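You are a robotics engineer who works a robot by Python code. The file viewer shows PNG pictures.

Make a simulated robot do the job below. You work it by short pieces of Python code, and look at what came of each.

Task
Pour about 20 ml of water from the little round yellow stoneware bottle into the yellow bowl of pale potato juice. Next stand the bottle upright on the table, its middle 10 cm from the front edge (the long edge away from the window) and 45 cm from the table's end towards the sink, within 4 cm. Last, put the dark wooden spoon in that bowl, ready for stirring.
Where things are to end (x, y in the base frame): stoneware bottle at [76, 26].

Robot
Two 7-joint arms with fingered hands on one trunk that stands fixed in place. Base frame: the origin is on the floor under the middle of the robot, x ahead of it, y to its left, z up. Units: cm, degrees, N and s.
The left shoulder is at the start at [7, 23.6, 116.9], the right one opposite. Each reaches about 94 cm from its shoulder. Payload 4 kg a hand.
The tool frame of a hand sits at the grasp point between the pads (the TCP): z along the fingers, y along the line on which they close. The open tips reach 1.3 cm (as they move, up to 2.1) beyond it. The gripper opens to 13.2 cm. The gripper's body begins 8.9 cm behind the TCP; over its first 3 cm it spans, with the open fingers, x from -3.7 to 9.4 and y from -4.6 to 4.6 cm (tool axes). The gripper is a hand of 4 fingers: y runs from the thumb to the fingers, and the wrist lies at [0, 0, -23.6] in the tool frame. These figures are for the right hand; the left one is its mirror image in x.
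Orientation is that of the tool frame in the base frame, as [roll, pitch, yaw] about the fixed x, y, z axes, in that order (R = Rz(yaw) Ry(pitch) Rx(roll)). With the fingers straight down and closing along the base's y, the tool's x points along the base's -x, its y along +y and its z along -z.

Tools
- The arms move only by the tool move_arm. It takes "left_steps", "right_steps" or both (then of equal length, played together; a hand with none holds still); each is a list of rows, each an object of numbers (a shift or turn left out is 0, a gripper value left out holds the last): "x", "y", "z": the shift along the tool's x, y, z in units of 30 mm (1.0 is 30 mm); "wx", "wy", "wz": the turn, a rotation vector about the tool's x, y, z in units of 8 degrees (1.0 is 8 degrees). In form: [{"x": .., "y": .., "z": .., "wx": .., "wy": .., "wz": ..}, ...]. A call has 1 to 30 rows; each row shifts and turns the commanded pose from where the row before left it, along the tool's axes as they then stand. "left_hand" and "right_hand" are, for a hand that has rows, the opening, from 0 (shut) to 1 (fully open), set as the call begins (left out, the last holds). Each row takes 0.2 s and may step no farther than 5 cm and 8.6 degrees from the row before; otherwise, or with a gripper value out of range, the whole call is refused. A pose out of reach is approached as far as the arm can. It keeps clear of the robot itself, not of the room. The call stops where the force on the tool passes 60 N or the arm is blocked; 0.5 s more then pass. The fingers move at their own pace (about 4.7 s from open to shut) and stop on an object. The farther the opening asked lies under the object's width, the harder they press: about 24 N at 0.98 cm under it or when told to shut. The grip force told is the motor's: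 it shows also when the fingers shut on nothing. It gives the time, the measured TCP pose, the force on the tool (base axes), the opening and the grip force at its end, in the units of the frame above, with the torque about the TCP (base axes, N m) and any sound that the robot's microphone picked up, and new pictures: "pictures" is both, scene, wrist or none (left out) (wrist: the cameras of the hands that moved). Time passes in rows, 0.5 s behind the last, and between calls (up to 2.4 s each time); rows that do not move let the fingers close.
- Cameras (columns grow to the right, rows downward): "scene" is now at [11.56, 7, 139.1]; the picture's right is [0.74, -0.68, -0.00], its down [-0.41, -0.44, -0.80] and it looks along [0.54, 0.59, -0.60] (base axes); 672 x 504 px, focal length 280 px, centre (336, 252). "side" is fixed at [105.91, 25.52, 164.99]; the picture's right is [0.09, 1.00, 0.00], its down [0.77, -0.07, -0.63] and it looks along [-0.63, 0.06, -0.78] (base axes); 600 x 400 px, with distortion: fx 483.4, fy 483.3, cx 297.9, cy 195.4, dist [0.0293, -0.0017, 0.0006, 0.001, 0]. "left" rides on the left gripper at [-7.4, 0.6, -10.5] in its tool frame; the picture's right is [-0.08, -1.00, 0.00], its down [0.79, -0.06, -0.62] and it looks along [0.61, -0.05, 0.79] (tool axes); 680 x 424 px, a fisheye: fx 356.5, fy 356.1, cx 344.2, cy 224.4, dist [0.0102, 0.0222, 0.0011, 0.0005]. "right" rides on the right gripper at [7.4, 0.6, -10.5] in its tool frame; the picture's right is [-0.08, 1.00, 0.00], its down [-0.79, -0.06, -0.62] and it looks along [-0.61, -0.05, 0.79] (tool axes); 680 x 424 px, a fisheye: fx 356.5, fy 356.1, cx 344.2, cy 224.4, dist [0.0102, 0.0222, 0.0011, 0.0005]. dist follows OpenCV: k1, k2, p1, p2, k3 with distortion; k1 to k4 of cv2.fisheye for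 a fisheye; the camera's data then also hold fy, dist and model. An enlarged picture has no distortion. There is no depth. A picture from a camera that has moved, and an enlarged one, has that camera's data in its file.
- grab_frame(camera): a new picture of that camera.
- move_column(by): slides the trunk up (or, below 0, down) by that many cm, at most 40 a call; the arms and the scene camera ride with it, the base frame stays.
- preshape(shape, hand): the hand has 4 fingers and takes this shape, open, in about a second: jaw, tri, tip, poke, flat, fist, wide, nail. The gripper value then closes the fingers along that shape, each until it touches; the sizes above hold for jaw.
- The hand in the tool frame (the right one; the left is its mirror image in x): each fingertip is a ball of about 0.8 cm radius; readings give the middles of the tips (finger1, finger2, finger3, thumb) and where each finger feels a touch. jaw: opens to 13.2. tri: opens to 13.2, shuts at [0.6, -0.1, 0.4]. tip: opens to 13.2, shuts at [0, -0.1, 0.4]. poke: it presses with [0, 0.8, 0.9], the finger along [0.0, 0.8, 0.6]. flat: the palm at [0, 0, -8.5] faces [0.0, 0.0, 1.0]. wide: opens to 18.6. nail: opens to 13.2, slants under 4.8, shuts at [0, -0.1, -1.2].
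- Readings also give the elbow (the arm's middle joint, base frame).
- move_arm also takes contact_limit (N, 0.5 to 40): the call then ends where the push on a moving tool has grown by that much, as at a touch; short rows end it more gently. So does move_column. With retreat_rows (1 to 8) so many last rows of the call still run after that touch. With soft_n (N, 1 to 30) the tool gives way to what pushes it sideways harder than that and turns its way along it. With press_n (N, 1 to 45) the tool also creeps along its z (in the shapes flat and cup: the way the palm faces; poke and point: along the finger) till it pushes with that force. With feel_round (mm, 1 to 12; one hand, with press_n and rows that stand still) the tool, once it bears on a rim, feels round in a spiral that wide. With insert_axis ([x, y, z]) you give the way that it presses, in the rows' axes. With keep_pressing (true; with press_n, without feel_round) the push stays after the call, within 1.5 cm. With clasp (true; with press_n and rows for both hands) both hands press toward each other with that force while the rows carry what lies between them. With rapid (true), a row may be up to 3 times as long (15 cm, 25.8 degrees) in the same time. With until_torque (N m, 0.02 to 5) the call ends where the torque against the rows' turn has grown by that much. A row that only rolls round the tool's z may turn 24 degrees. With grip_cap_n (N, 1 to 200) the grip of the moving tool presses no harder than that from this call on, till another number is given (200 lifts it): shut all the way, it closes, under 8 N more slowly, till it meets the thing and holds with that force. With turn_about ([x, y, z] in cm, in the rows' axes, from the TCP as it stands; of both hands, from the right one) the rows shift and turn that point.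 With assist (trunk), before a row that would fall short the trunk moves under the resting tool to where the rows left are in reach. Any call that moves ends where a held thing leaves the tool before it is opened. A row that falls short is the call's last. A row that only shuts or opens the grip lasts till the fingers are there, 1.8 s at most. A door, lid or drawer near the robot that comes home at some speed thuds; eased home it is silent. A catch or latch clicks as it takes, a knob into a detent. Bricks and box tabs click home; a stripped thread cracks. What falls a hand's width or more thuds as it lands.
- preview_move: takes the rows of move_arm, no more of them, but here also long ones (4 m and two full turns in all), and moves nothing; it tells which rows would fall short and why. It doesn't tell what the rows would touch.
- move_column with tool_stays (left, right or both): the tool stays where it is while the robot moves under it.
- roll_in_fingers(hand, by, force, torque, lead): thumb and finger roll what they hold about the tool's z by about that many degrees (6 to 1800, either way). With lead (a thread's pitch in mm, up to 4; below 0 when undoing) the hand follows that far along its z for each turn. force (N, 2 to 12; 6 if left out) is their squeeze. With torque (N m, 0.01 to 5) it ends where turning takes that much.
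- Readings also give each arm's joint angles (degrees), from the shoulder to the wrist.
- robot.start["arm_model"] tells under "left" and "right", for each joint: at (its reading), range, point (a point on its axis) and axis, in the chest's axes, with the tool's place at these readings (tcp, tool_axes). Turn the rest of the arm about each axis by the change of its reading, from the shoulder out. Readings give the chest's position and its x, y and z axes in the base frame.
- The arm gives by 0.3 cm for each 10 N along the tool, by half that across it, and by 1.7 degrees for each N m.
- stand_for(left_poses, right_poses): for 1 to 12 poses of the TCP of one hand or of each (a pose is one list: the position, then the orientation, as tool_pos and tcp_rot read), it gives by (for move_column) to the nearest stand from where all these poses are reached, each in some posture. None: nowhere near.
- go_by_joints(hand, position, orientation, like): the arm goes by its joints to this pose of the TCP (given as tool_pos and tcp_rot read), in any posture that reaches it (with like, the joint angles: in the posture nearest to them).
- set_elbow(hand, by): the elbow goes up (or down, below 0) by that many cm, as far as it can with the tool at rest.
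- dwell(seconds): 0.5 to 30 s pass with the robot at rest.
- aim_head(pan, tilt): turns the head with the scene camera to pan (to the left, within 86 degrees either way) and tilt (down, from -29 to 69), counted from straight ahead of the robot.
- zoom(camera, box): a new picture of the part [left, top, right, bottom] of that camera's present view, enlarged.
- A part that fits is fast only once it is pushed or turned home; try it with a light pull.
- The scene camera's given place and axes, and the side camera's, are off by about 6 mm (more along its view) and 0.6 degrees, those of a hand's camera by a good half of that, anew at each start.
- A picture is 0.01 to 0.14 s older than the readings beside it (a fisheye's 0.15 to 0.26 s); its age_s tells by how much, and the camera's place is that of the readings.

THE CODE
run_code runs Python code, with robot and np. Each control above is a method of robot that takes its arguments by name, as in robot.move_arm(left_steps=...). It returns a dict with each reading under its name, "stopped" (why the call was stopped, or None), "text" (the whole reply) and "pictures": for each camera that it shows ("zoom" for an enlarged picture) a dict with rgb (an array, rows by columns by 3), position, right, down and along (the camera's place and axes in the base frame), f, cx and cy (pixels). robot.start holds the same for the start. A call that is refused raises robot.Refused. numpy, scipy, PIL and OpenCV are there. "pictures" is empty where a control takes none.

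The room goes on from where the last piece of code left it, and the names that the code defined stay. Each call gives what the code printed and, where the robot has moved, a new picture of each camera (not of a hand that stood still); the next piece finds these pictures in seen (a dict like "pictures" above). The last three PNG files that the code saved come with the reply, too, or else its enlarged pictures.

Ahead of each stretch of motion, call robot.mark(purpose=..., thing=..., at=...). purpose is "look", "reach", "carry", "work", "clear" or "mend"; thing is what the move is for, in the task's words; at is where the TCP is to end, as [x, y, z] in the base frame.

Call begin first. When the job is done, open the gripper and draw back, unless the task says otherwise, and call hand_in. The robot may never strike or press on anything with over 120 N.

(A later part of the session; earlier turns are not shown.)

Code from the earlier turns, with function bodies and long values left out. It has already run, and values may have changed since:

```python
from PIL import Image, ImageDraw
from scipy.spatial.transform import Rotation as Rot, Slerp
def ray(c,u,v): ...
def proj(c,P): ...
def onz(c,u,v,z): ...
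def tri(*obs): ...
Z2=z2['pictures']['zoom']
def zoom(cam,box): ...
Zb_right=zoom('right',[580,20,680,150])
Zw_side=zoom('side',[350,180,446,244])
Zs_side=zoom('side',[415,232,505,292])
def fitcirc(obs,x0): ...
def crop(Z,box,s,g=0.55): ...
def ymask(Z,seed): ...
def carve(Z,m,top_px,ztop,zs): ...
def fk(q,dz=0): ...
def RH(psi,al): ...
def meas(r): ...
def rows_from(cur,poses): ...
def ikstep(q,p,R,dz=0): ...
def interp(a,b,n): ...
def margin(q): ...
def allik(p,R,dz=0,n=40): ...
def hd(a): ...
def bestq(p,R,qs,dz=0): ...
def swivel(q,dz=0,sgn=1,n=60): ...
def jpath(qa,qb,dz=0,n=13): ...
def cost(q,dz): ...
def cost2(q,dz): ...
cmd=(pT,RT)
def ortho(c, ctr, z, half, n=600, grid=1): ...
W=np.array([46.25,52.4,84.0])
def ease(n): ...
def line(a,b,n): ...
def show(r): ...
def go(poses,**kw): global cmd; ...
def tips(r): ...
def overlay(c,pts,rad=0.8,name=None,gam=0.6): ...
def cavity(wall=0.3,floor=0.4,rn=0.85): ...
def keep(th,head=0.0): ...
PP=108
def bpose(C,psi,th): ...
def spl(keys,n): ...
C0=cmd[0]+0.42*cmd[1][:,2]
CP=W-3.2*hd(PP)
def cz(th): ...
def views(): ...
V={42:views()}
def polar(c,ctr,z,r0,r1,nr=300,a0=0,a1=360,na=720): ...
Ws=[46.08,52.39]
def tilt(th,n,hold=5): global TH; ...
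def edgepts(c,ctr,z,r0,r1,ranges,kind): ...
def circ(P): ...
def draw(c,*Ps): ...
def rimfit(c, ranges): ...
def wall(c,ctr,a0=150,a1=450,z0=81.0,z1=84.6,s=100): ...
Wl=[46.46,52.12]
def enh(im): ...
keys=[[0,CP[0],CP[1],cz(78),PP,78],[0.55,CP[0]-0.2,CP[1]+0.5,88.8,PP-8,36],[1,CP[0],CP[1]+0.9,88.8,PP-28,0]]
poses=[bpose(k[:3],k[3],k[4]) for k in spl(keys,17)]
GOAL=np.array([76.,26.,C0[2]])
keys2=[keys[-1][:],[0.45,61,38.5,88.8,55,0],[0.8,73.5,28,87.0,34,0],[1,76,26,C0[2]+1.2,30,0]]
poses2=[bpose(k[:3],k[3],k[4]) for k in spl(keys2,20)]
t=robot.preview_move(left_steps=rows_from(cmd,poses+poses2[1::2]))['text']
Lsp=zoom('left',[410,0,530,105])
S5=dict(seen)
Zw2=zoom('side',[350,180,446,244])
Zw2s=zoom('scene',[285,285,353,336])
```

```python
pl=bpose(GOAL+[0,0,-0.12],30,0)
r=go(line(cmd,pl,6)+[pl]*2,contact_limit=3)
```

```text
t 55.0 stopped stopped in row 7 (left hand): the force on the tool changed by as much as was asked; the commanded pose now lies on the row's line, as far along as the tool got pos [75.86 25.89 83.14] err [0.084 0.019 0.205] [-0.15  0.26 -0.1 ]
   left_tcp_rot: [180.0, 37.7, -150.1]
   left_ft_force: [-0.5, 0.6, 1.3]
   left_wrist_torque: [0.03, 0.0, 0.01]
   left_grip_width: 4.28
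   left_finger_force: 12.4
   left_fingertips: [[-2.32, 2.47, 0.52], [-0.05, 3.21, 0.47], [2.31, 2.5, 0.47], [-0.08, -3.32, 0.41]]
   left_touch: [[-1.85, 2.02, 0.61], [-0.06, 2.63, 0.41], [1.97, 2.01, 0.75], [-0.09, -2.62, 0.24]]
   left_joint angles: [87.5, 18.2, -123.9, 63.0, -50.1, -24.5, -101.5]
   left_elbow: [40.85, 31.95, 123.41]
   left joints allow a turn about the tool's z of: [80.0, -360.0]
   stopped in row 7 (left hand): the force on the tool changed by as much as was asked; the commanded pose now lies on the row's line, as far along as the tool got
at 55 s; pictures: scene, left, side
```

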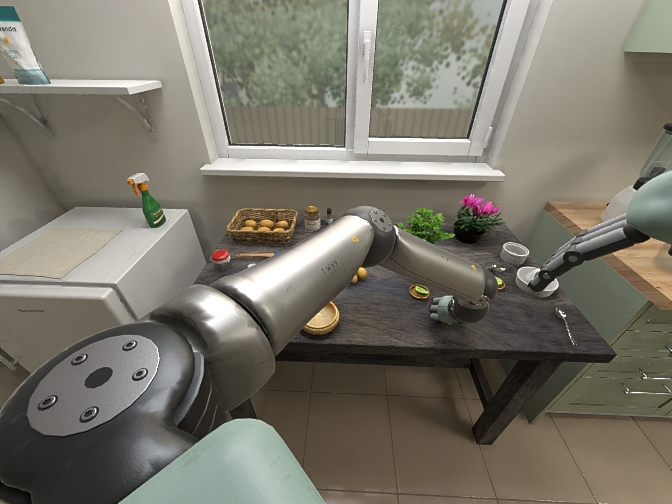

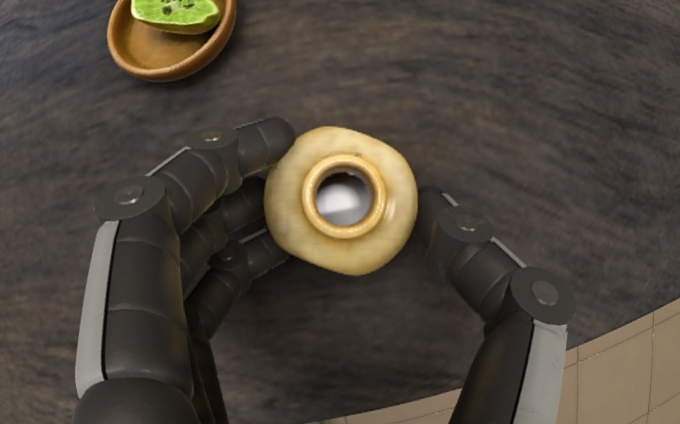

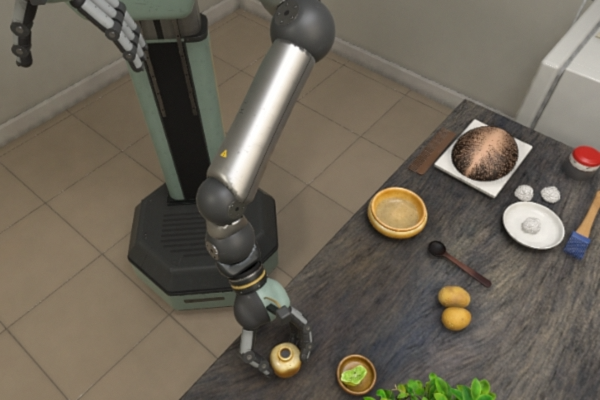

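```python
cmd=(pl[0]+[0,0,0.19],pl[1])
up=(cmd[0]+[0,0,8.5]-3*hd(30),RH(33,30))
robot.mark(purpose='clear',thing='little round yellow stoneware bottle',at=[float(v) for v in up[0]])
r=go([cmd]*3+line(cmd,up,9),left_hand=7.6/13.2)
SP=np.array([58.8,62.6])
Zs_scene=zoom('scene',[304,266,352,302])
Image.fromarray(np.hstack([ortho(Zs_side,SP,80.6,8,640)[:,200:440],ortho(Zs_scene,SP,80.6,8,640)[:,200:440],ortho(Z2,SP,80.6,8,640)[:,200:440],ortho(Lsp,SP,80.6,8,640)[:,200:440],ortho(Zb_right,SP,80.6,8,640)[:,200:440]])).save('a.png')
```

```text
t 59.0 stopped None pos [73.14 24.43 91.6 ] err [-0.038  0.059 -0.025] [0.073 0.047 0.25 ]
   left_tcp_rot: [179.9, 30.0, -146.8]
   left_ft_force: [-0.6, 0.7, -0.2]
   left_wrist_torque: [0.03, 0.0, 0.03]
   left_grip_width: 7.59
   left_finger_force: 0.1
   left_fingertips: [[-2.19, 4.53, 0.52], [-0.03, 4.6, 0.52], [2.2, 4.63, 0.42], [0.01, -4.8, 0.33]]
   left_joint angles: [96.3, 21.3, -116.9, 70.3, -65.0, -16.3, -96.7]
   left_elbow: [40.68, 33.84, 129.16]
   left joints allow a turn about the tool's z of: [90.0, -360.0]
at 59 s; pictures: scene, left, side, a.png
```

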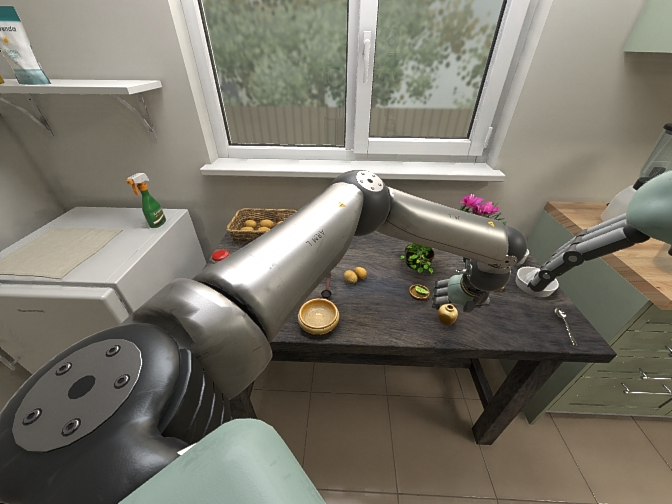

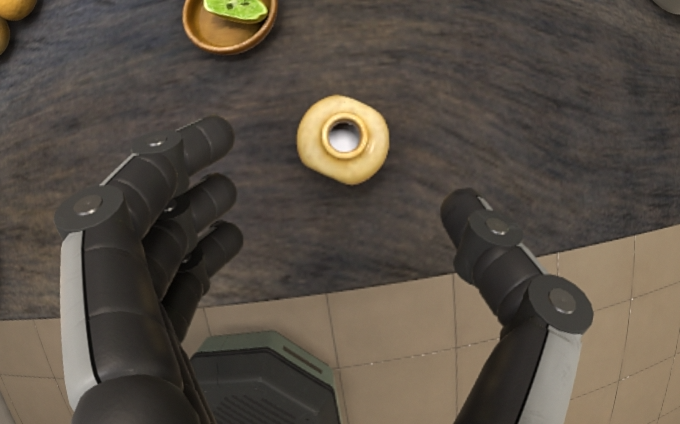

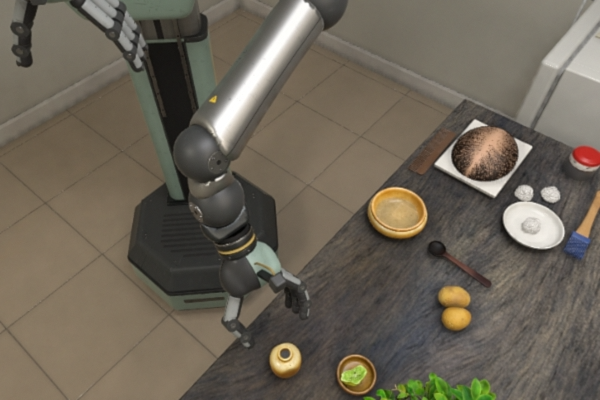

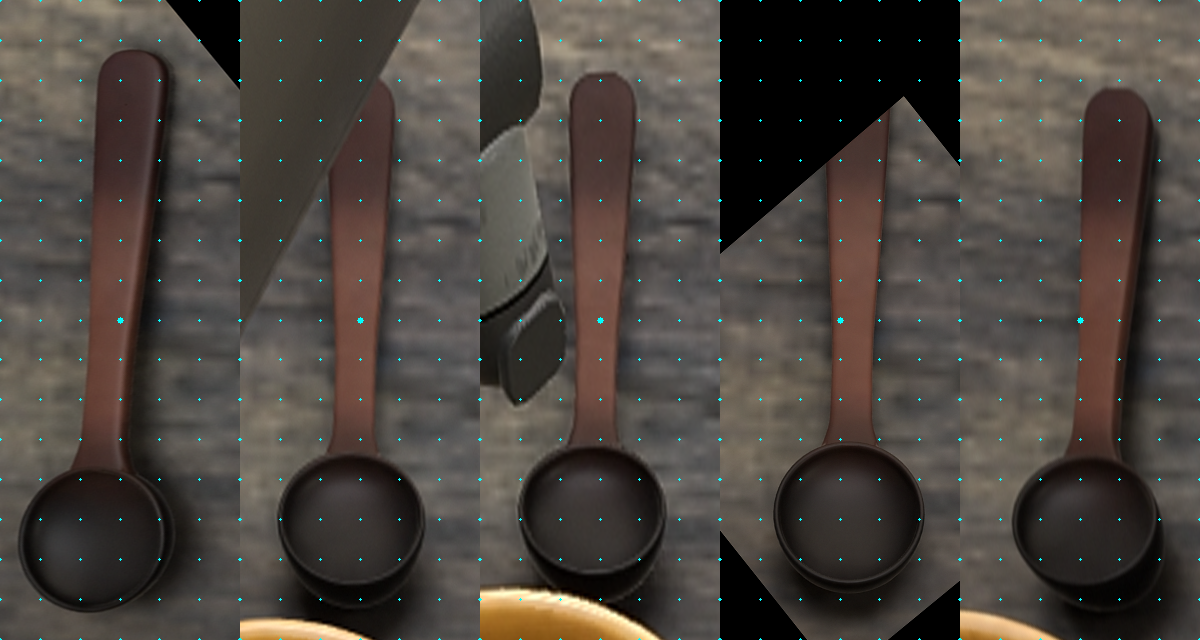

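```python
print('bottle',tri((seen['side'],285.5,352),(seen['scene'],451,307)),onz(seen['left'],345,135,85.4))
SG=np.array([*SP,80.55])+0.6*hd(45)+0.6*hd(-45)
Image.fromarray(np.hstack([ortho(zoom('side',[390,180,600,340]),SP,81.8,14,700),ortho(zoom('scene',[255,240,385,330]),SP,81.8,14,700)])).save('a.png')
for al in (10,14,18):
    Rs=RH(43.7,al)
    rel=W+3.2*hd(43.7)+[0,0,0.2]
    print(al,robot.preview_move(left_steps=rows_from(cmd,[(SG+[0,0,9],Rs),(SG+[0,0,0.4],Rs),(SG+[0,0,6],Rs),(rel+[0,0,5],RH(43.7,al+30)),(rel,RH(43.7,al+32))]))['text'][:160],bestq(SG+[0,0,0.4],Rs,[77,47,-115,34,-50,12,-137],10))
```

```text
bottle (array([75.349, 26.056, 85.876]), [0.31, 0.31]) [75.984 26.194 85.4  ]
10 every row is in reach
left fingertips at the last pose, as now bent (base frame): [[47.0, 59.3, 85.3], [45.7, 58.2, 83.7], [44.4, 57.0, 82.2], [52.1, 51.4, 83.8 (array([  83.,   49., -118.,   40.,  -55.,   15., -136.]), 29, np.True_)
14 every row is in reach
left fingertips at the last pose, as now bent (base frame): [[46.9, 59.2, 85.4], [45.7, 58.2, 83.8], [44.5, 57.1, 82.1], [52.1, 51.4, 83.8 (array([  83.,   54., -116.,   50.,  -53.,    6., -134.]), 31, np.True_)
18 every row is in reach
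left fingertips at the last pose, as now bent (base frame): [[46.8, 59.2, 85.5], [45.7, 58.2, 83.8], [44.6, 57.2, 82.0], [52.1, 51.4, 83.8 (array([  82.,   58., -113.,   57.,  -50.,   -1., -132.]), 34, np.True_)
at 59 s; pictures: scene, side, a.png
```

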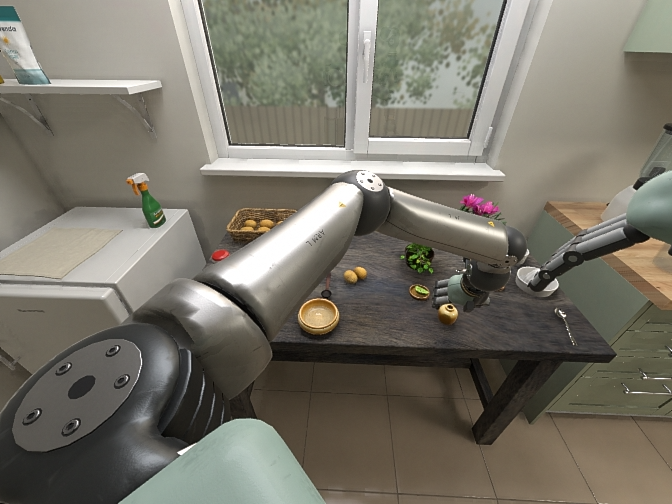

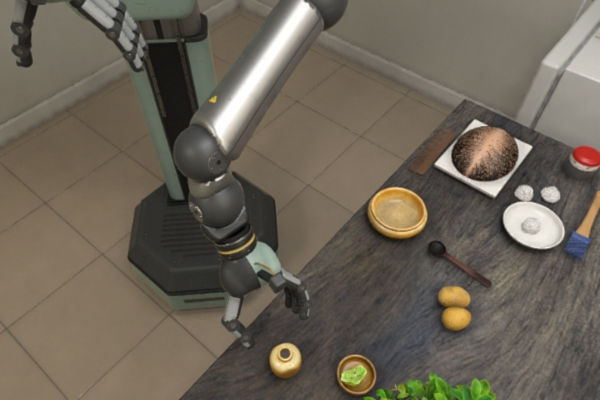

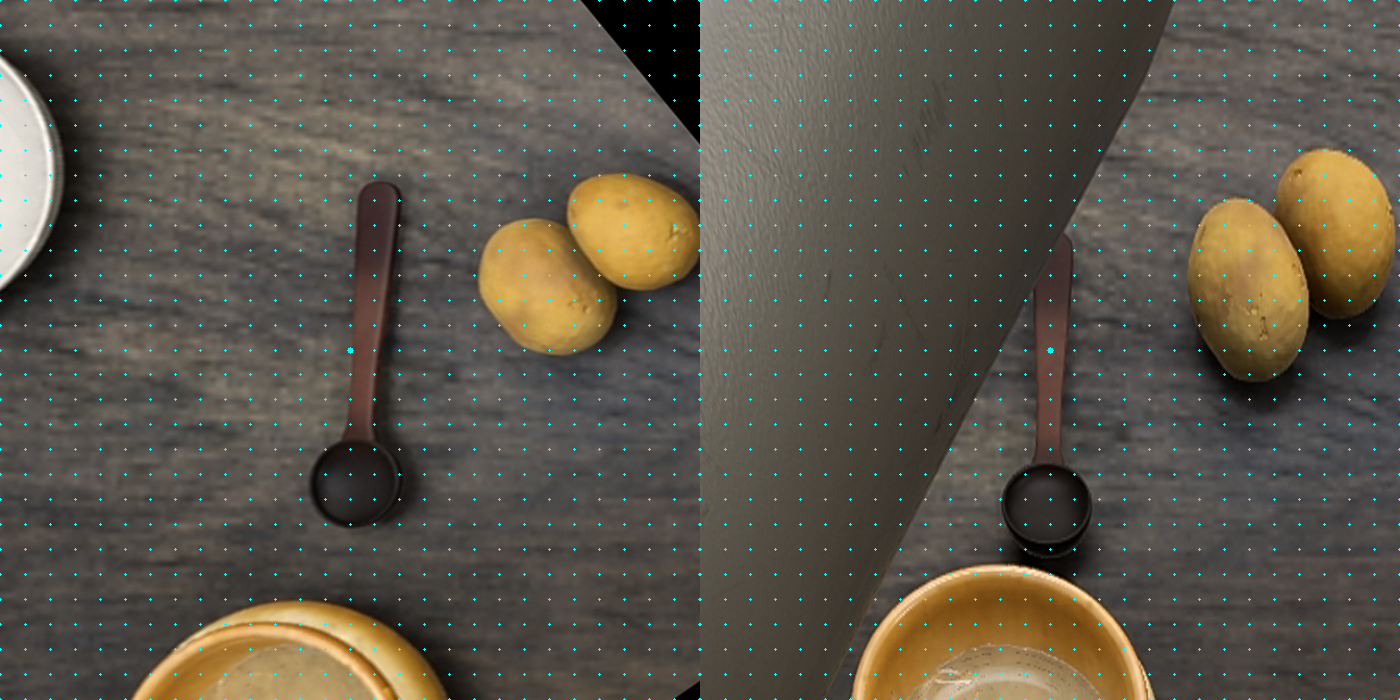

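```python
AS=11;Rs=RH(43.7,AS)
robot.mark(purpose='reach',thing='dark wooden spoon',at=[float(SG[0]),float(SG[1]),81.0])
r=robot.preshape(shape='tip',hand='left');print(r['left_fingertips'],r['stopped'])
pre=SG+[0,0,4.4]-0.1*hd(45)
keys=[[0,*cmd[0],33,30],[0.72,pre[0]+0.7,pre[1]-2.5,89.8,43,13],[1,*pre,43.7,AS]]
poses=[(k[:3],RH(k[3],k[4])) for k in spl(keys,21)]
r=go(poses,left_hand=3.0/13.2)
Lq=zoom('left',[220,0,460,260]);S6=robot.grab_frame(camera='left')['pictures']['left']
overlay(Lq,tips(r),name='a.png');overlay(zoom('side',[410,195,530,300]),tips(r),name='b.png');Image.fromarray(ortho(S6,SG,80.7,8,640)).save('c.png')
```

```text
[[-2.36, 9.72, -0.96], [0.02, 7.29, 0.46], [2.35, 10.04, -0.95], [-0.02, -7.27, 0.48]] None
t 64.7 stopped None pos [59.79 62.53 84.68] err [ 0.212  0.001 -0.27 ] [-0.207  0.217 -0.1  ]
   left_tcp_rot: [180.0, 10.7, -136.4]
   left_ft_force: [0.4, -0.6, 0.4]
   left_wrist_torque: [-0.01, -0.01, 0.01]
   left_grip_width: 3.11
   left_finger_force: 0.1
   left_fingertips: [[-2.29, 10.14, -1.2], [0.01, 2.34, 0.53], [2.33, 9.85, -0.94], [-0.02, -2.5, 0.33]]
   left_joint angles: [92.2, 54.3, -124.2, 51.8, -56.3, 12.4, -132.3]
   left_elbow: [29.41, 50.19, 125.84]
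   left joints allow a turn about the tool's z of: [50.0, -340.0]
at 65 s; pictures: scene, left, side, a.png, b.png, c.png
```

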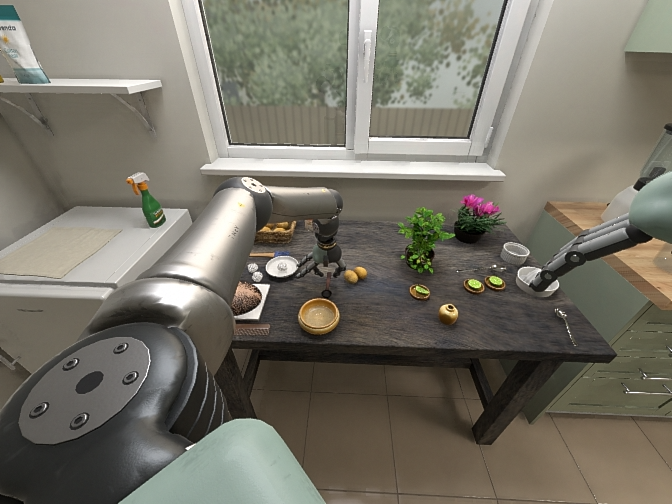

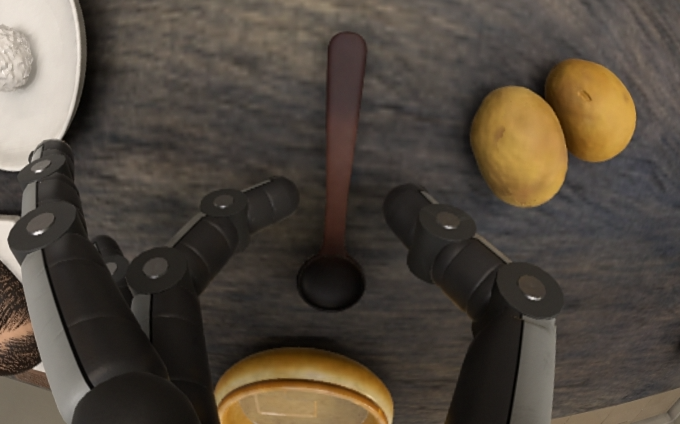

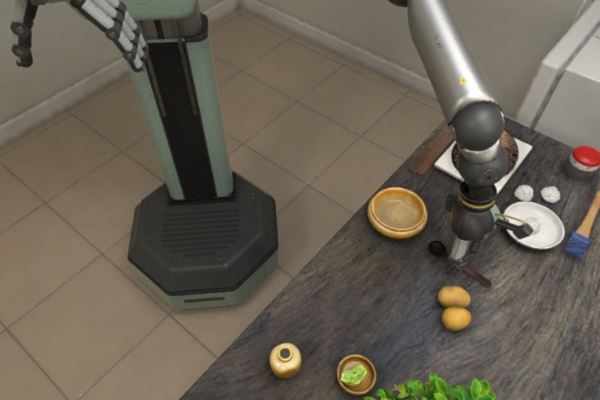

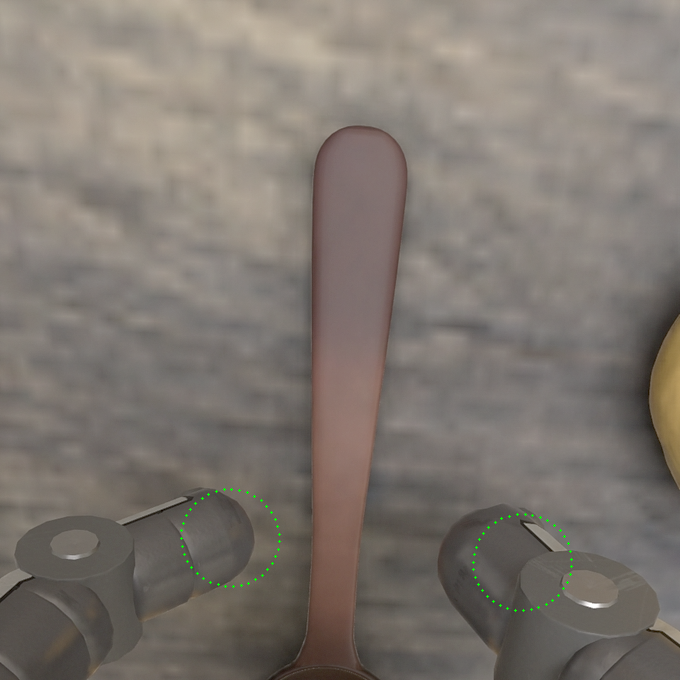

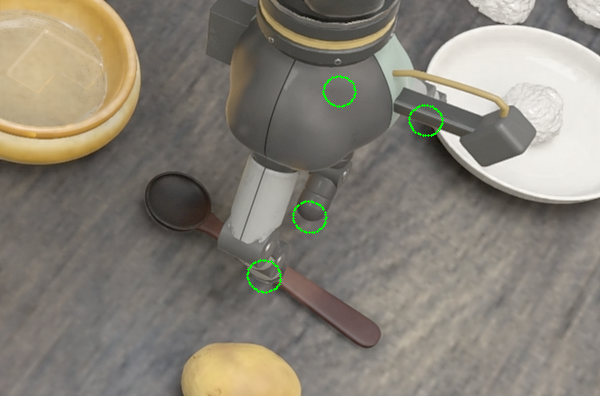

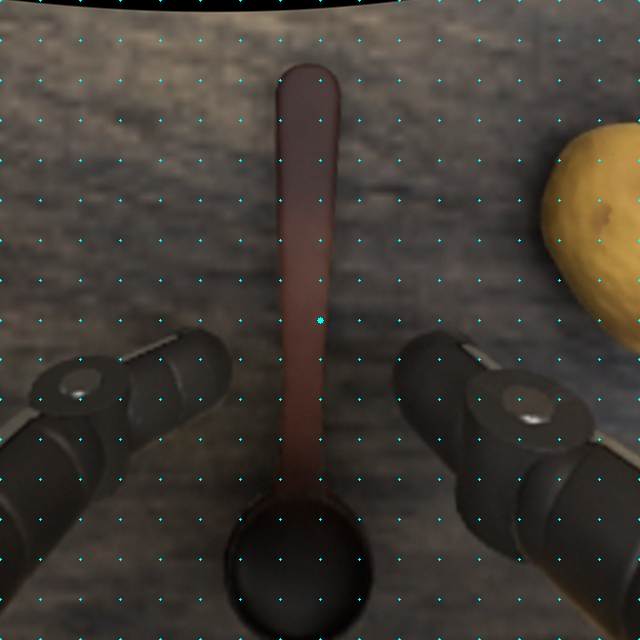

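```python
cmd=(meas(r)[0],Rs)
g=cmd[0]-0.08*hd(-45)-0.1*hd(45);g[2]=81.05
r=go(line(cmd,(g,Rs),10),left_hand=2.5/13.2,contact_limit=2.5)
Lq2=zoom('left',[220,60,460,320]);Image.fromarray(Lq2['rgb']).save('a.png')
overlay(zoom('side',[420,225,510,295]),tips(r),name='b.png');overlay(zoom('scene',[304,266,352,302]),tips(r),name='c.png')
```

```text
t 67.2 stopped stopped in row 10 (left hand): the force on the tool changed by as much as was asked; the commanded pose now lies on the row's line, as far along as the tool got pos [59.54 62.6  81.6 ] err [-0.123  0.084  0.55 ] [-0.207  0.217 -0.1  ]
   left_tcp_rot: [180.0, 10.7, -136.4]
   left_ft_force: [0.1, -0.2, -1.2]
   left_wrist_torque: [0.0, 0.02, -0.01]
   left_grip_width: 2.5
   left_finger_force: 0.0
   left_fingertips: [[-2.25, 10.31, -1.33], [-0.05, 2.18, 0.47], [2.33, 10.25, -1.27], [0.05, -2.29, 0.47]]
   left_joint angles: [87.4, 52.6, -123.8, 48.8, -52.6, 13.4, -131.7]
   left_elbow: [29.94, 49.59, 124.3]
   left joints allow a turn about the tool's z of: [50.0, -360.0]
   stopped in row 10 (left hand): the force on the tool changed by as much as was asked; the commanded pose now lies on the row's line, as far along as the tool got
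at 67 s; pictures: scene, left, side, a.png, b.png, c.png
```

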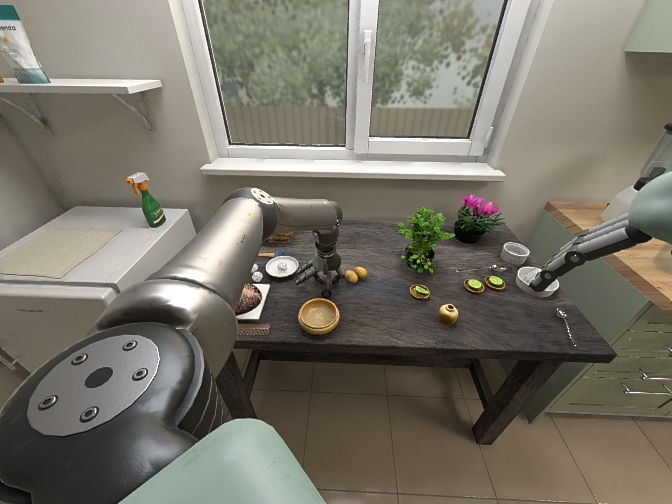

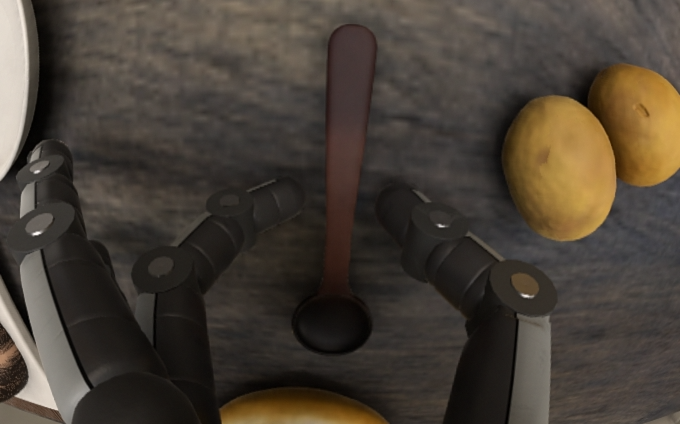

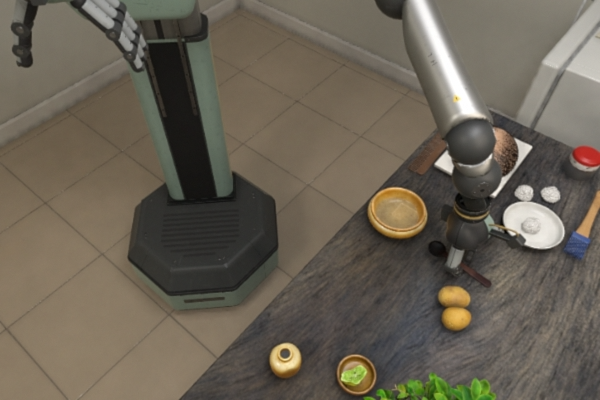

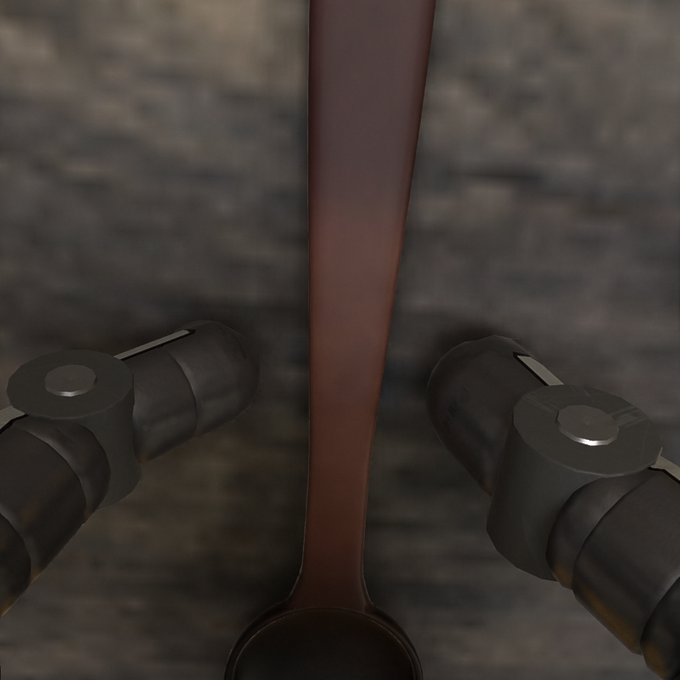

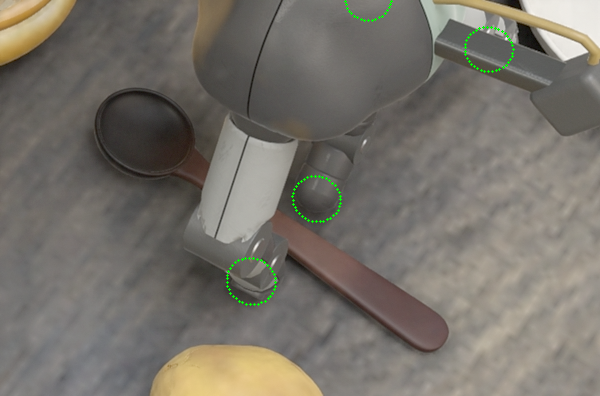

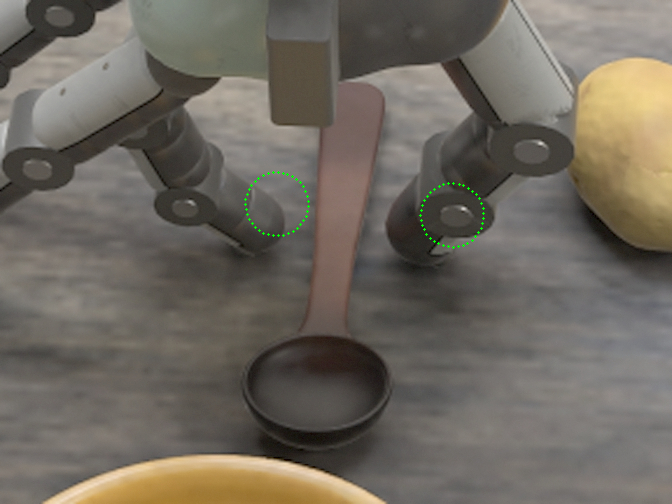

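```python
Za=zoom('side',[420,225,510,295]);Zc=zoom('scene',[304,266,352,302]);S7=seen['left']
print(tips(r))
print('finger',tri((Za,320,200),(Zc,256,224)),'thumb',tri((Za,256,282),(Zc,418,233)))
print('head',tri((Za,146,130),(Zc,318,382)),'end',tri((Za,441,344),(Zc,355,83)),'neck',tri((Za,187,160),(Zc,326,335)))
print('hand cam: head',tri((S6,331,281),(S5['left'],447,68)),tri((S7,333,322),(S5['left'],447,68)),'end',tri((S6,348,31),(S7,353,24)))
```

```text
[[53.852 71.421 83.325]
 [58.135 64.273 81.147]
 [50.643 68.281 82.415]
 [61.147 60.968 81.129]]
finger (array([57.777, 64.722, 80.384]), [0.02, 0.02]) thumb (array([60.683, 61.625, 80.25 ]), [0.11, 0.11])
head (array([54.786, 58.939, 81.137]), [0.11, 0.11]) end (array([63.553, 67.357, 79.982]), [0.07, 0.07]) neck (array([56.079, 60.124, 80.985]), [0.1, 0.1])
hand cam: head (array([55.233, 58.782, 81.021]), [0.09, 0.09]) (array([55.204, 58.66 , 81.196]), [0.03, 0.03]) end (array([64.233, 67.398, 76.809]), [0.08, 0.08])
at 67 s; pictures: 135_zoom.png, 136_zoom.png
```

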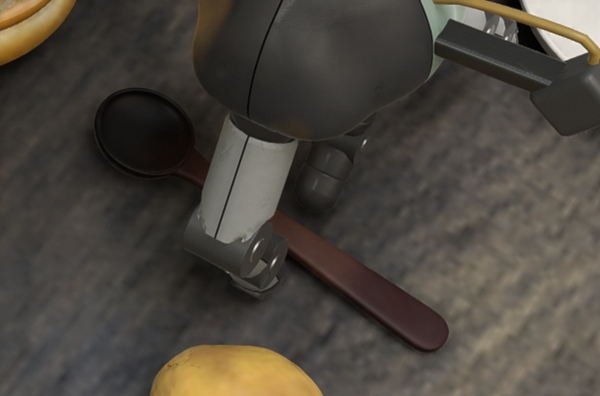

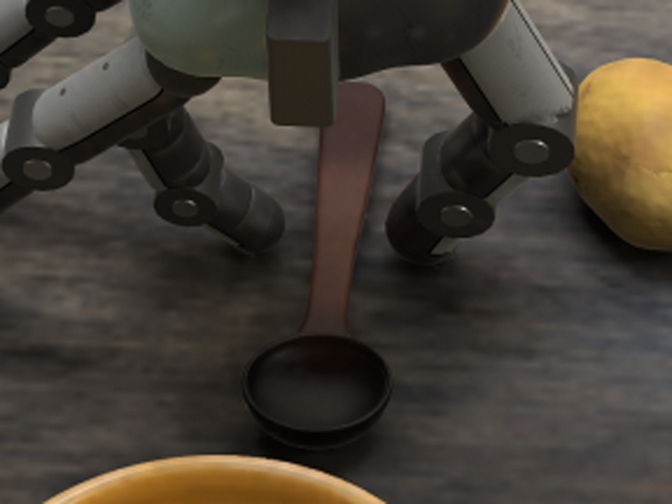

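```python
r=go([(cmd[0]+[0,0,0.04],cmd[1])]*7,left_hand=0.0,grip_cap_n=7)
Zc2=zoom('scene',[304,266,352,302]);Lq3=zoom('left',[220,120,460,380])
```

```text
t 69.6 stopped None pos [59.53 62.6  81.54] err [-0.01  0.   -0.1 ] [0. 0. 0.]
   left_tcp_rot: [180.0, 10.7, -136.4]
   left_ft_force: [0.8, -1.1, 2.2]
   left_mean force: [0.18, -0.21, 1.59]
   left_wrist_torque: [0.02, -0.03, 0.02]
   left_grip_width: 0.84
   left_finger_force: 7.1
   left_fingertips: [[-2.31, 7.9, 0.28], [-0.01, 0.93, 0.52], [2.27, 7.97, 0.32], [0.03, -1.31, 0.22]]
   left_touch: [-, [-0.05, 0.44, 0.57], -, [0.16, -0.71, 0.68]]
   left_joint angles: [87.5, 52.7, -123.8, 48.8, -52.6, 13.4, -131.7]
   left_elbow: [29.94, 49.59, 124.3]
   left joints allow a turn about the tool's z of: [50.0, -360.0]
at 70 s; pictures: scene, left, side, 138_zoom.png, 139_zoom.png
```

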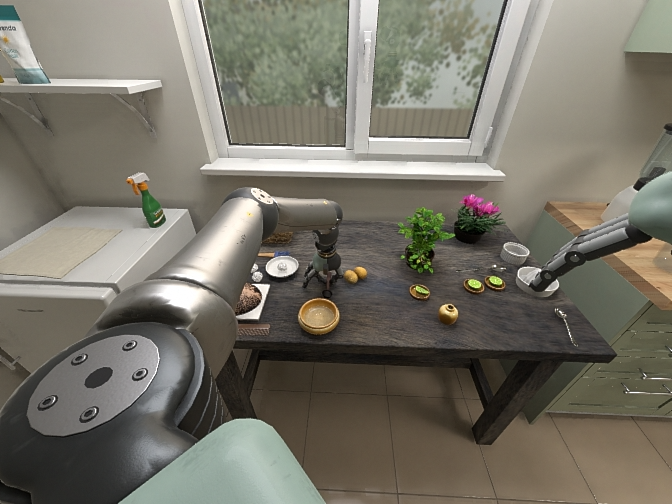

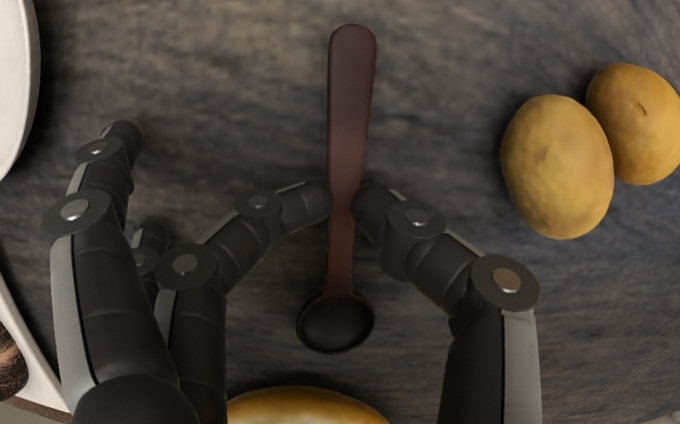

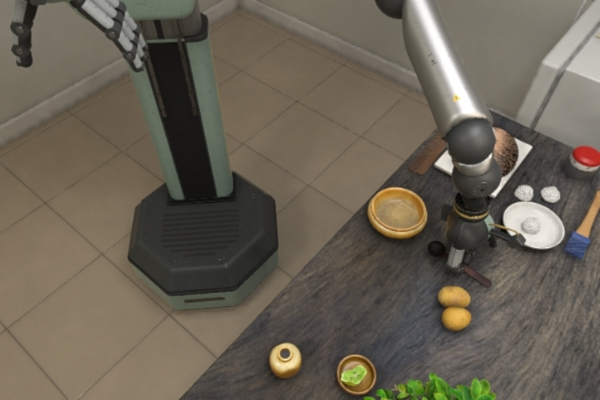

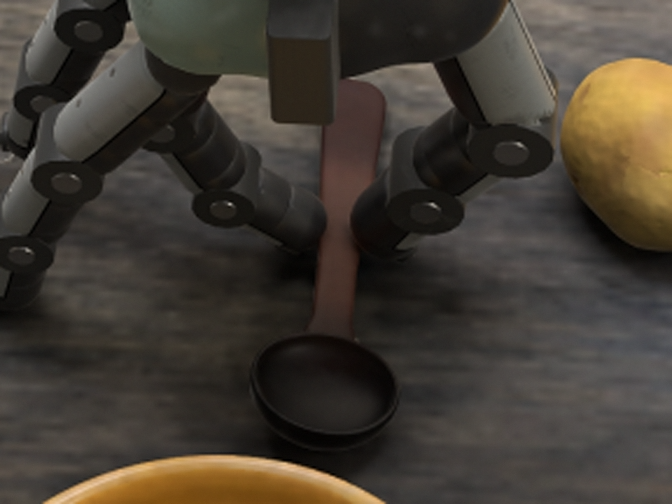

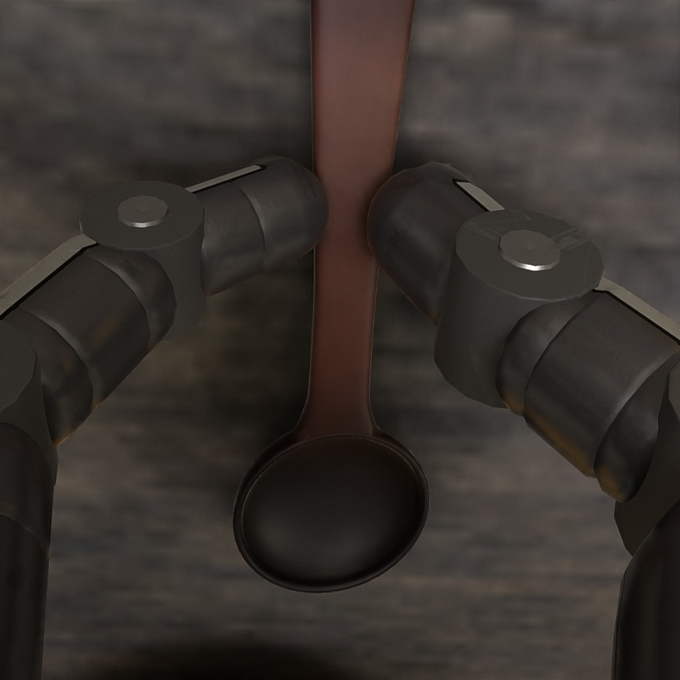

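```python
gs=cmd[0].copy()
robot.mark(purpose='carry',thing='dark wooden spoon',at=[48.8,54.0,85.0])
r=go(line(cmd,(gs+[0,0,6.5]-0.8*hd(45),cmd[1]),9))
Zc3=zoom('scene',[294,250,362,301]);Lq4=zoom('left',[220,120,460,380]);Za3=zoom('side',[400,195,520,290])
```

```text
t 70.7 stopped stopped in row 5 (left hand): the held thing left the tool; the commanded pose is now the measured one pos [59.21 62.48 84.26] err [ 0.236  0.446 -3.88 ] [ 0.069 -0.072  0.   ]
   left_tcp_rot: [180.0, 10.8, -136.4]
   left_ft_force: [0.2, -0.1, 0.8]
   left_wrist_torque: [0.02, -0.02, -0.02]
   left_grip_width: 0.0
   left_finger_force: 2.0
   left_fingertips: [[-2.29, 10.17, -1.13], [0.03, 0.6, 0.53], [2.33, 10.15, -1.19], [-0.05, -0.92, 0.35]]
   left_joint angles: [91.8, 55.3, -123.6, 53.5, -56.0, 11.2, -131.9]
   left_elbow: [28.9, 50.4, 125.75]
   left joints allow a turn about the tool's z of: [50.0, -340.0]
   stopped in row 5 (left hand): the held thing left the tool; the commanded pose is now the measured one
at 71 s; pictures: scene, left, side, 142_zoom.png, 143_zoom.png, 144_zoom.png
```

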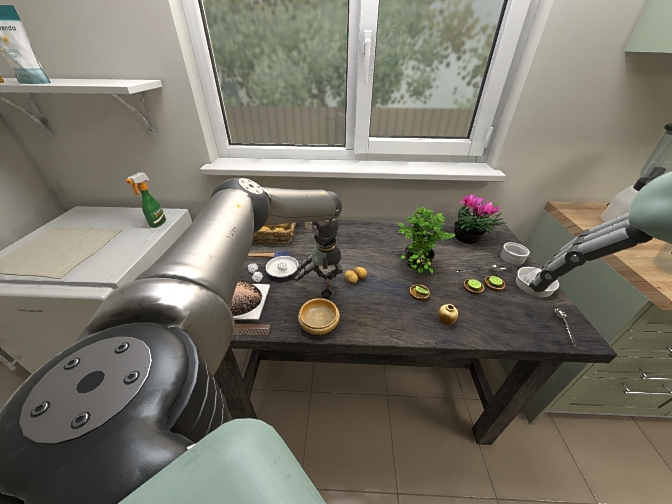

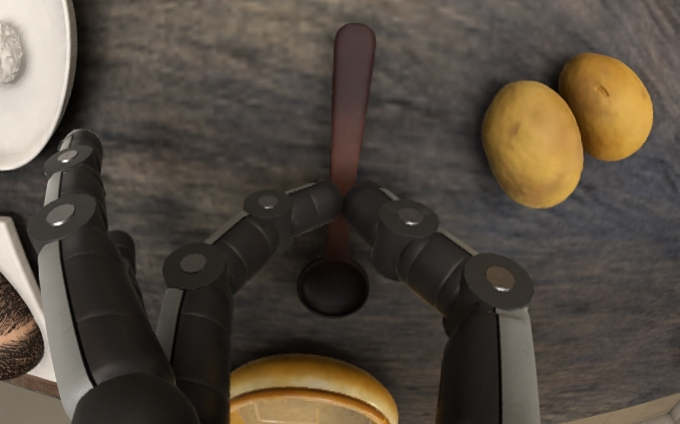

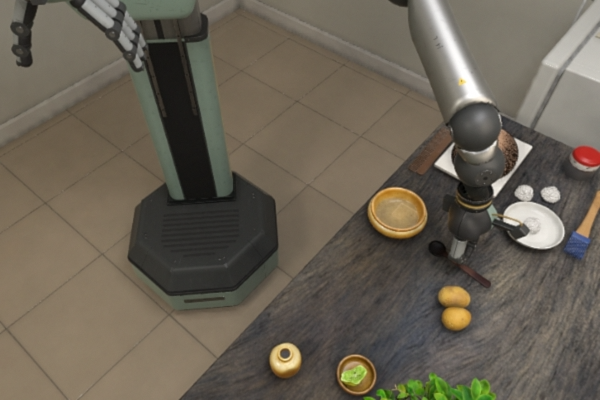

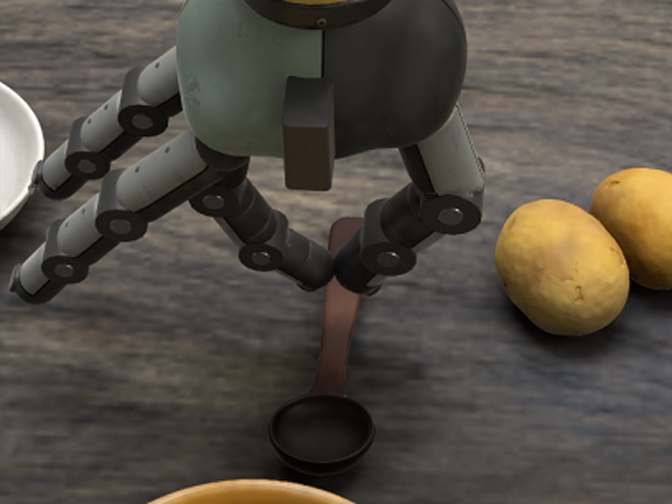

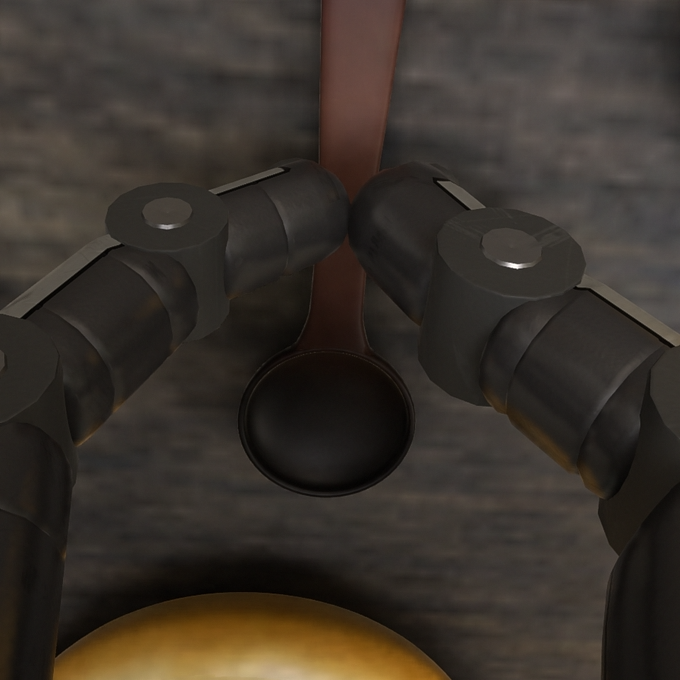

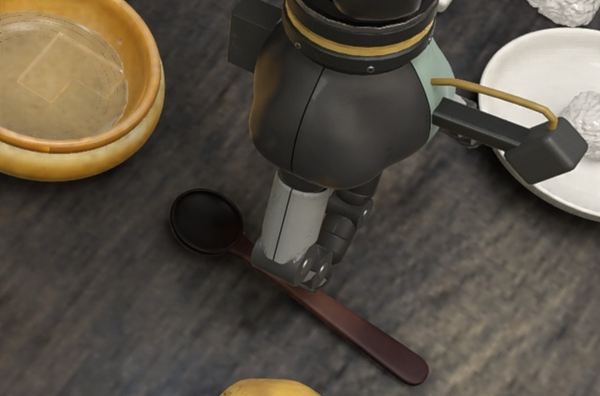

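```python
S8=seen['left']
Image.fromarray(np.hstack([ortho(S6,SG,80.7,8,640)[:,160:480],ortho(S8,SG,80.7,8,640)[:,160:480],ortho(Zs_side,SG,80.6,8,640)[:,160:480],ortho(Za3,SG,80.6,8,640)[:,160:480]])).save('a.png')
def RHr(psi,al,ro): return RH(psi,al)@Rot.from_euler('x',-ro,degrees=True).as_matrix()
print(RHr(43,4,3)[:,1])
for al in (0,3,6):
    Rn=RHr(43,al,2)
    print(al,robot.preview_move(left_steps=rows_from(cmd,[(np.r_[gs[:2],88.3],Rn),(np.r_[gs[:2],80.4],Rn)]))['text'][:130],[bestq(np.r_[gs[:2],80.4],Rn,[87,52,-123,48,-52,13,-131],dz) for dz in (10,3)])
```

```text
[-0.684  0.728  0.052]
0 left hand would fall short: row 2 (row 2: joint 3 at its end (1 is at the shoulder); short by 5.0 cm and 0.0 degrees; another post [(array([  75.,   33., -156.,   11.,  -37.,   61., -117.]), -9, np.True_), (array([  86.,   35., -150.,   17.,  -57.,   55., -135.]), -3, np.True_)]
3 every row is in reach
left fingertips at the last pose, as now bent (base frame): [[54.3, 71.3, 82.0], [59.1, 62.9, 80.0], [50.9,  [(array([  77.,   34., -143.,   14.,  -50.,   48., -131.]), 4, np.True_), (array([  86.,   37., -131.,   18.,  -68.,   37., -147.]), 16, np.True_)]
6 every row is in reach
left fingertips at the last pose, as now bent (base frame): [[54.2, 71.3, 82.2], [59.1, 62.9, 80.0], [50.8,  [(array([  79.,   39., -126.,   23.,  -57.,   29., -140.]), 21, np.True_), (array([  92.,   46., -127.,   37.,  -64.,   23., -139.]), 20, np.True_)]
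at 71 s; pictures: scene, side, a.png
```

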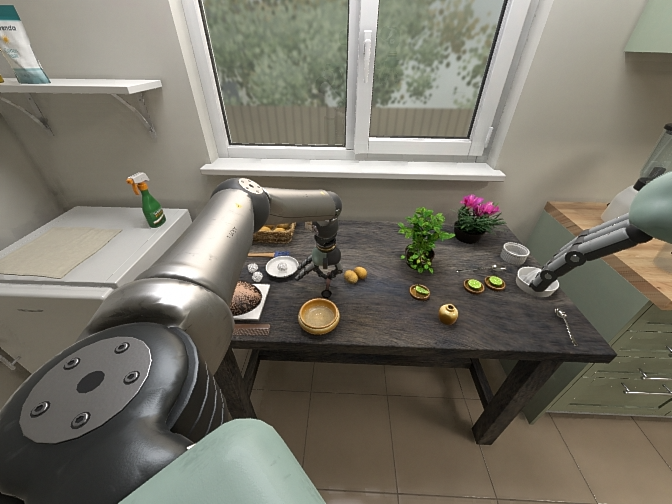

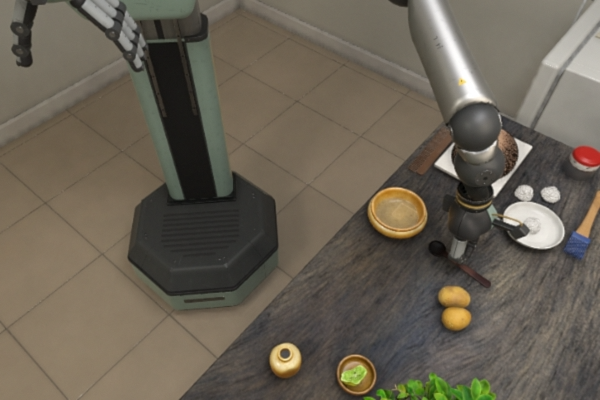

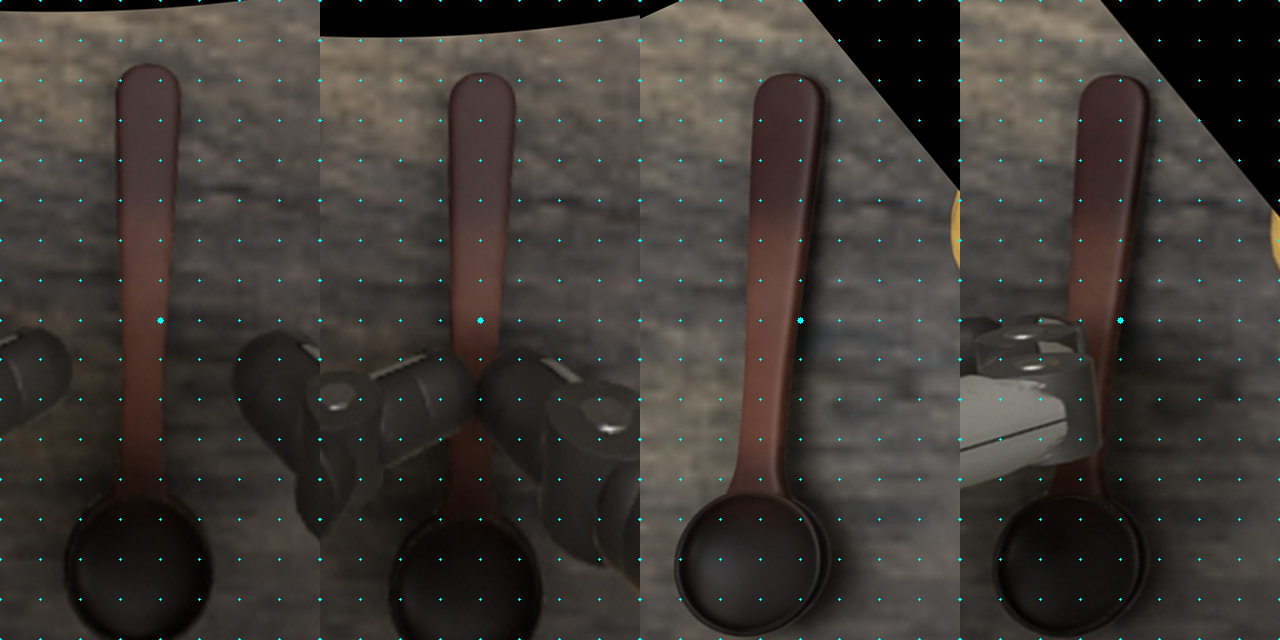

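```python
Rn=RHr(43.3,5.5,1.5)
gn=np.r_[gs[:2],0]+0.1*hd(-45)
robot.mark(purpose='mend',thing='dark wooden spoon',at=[float(gn[0]),float(gn[1]),80.3])
r=go(line(cmd,(gn+[0,0,87.8],Rn),5),left_hand=3.5/13.2)
r=robot.preshape(shape='nail',hand='left');print(r['left_fingertips'],r['stopped'])
zz=87.8-4.8*np.clip((np.arange(1,21)-8)/12,0,1)**2*(3-2*np.clip((np.arange(1,21)-8)/12,0,1))
r=go([(gn+[0,0,z],Rn) for z in zz],left_hand=2.4/13.2,grip_cap_n=12)
Zc4=zoom('scene',[294,255,362,306]);Lq5=zoom('left',[220,120,460,380])
```

```text
t 72.7 stopped None pos [59.44 62.29 87.86] err [-0.171 -0.239  0.06 ] [ 0.134 -0.286  0.19 ]
   left_tcp_rot: [178.6, 5.8, -136.5]
   left_ft_force: [1.1, 0.6, 0.0]
   left_wrist_torque: [0.0, 0.0, 0.02]
   left_grip_width: 3.57
   left_finger_force: 0.0
   left_fingertips: [[-2.35, 10.18, -1.19], [-0.03, 2.6, 0.5], [2.28, 10.33, -1.23], [0.02, -2.64, 0.23]]
   left_joint angles: [94.2, 49.0, -126.6, 42.5, -64.0, 21.0, -137.2]
   left_elbow: [31.84, 47.8, 126.82]
   left joints allow a turn about the tool's z of: [40.0, -340.0]
[[-2.35, 10.18, -1.19], [-0.04, 7.26, 0.56], [2.28, 10.33, -1.23], [-0.03, -7.23, 0.55]] None
t 80.0 stopped None pos [59.55 62.26 82.95] err [-0.061 -0.269 -0.05 ] [ 0.134 -0.286  0.19 ]
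   left_tcp_rot: [178.6, 5.8, -136.5]
   left_ft_force: [0.2, 0.0, 0.7]
   left_wrist_torque: [0.02, 0.0, -0.01]
   left_grip_width: 2.48
   left_finger_force: 0.1
   left_fingertips: [[-2.34, 10.05, -1.09], [0.09, 1.93, -1.12], [2.35, 10.22, -1.24], [0.08, -2.23, -1.36]]
   left_joint angles: [86.9, 46.1, -126.5, 36.9, -58.6, 23.4, -136.2]
   left_elbow: [32.68, 46.76, 123.44]
   left joints allow a turn about the tool's z of: [50.0, -330.0]
at 80 s; pictures: scene, left, side, 153_zoom.png, 154_zoom.png
```

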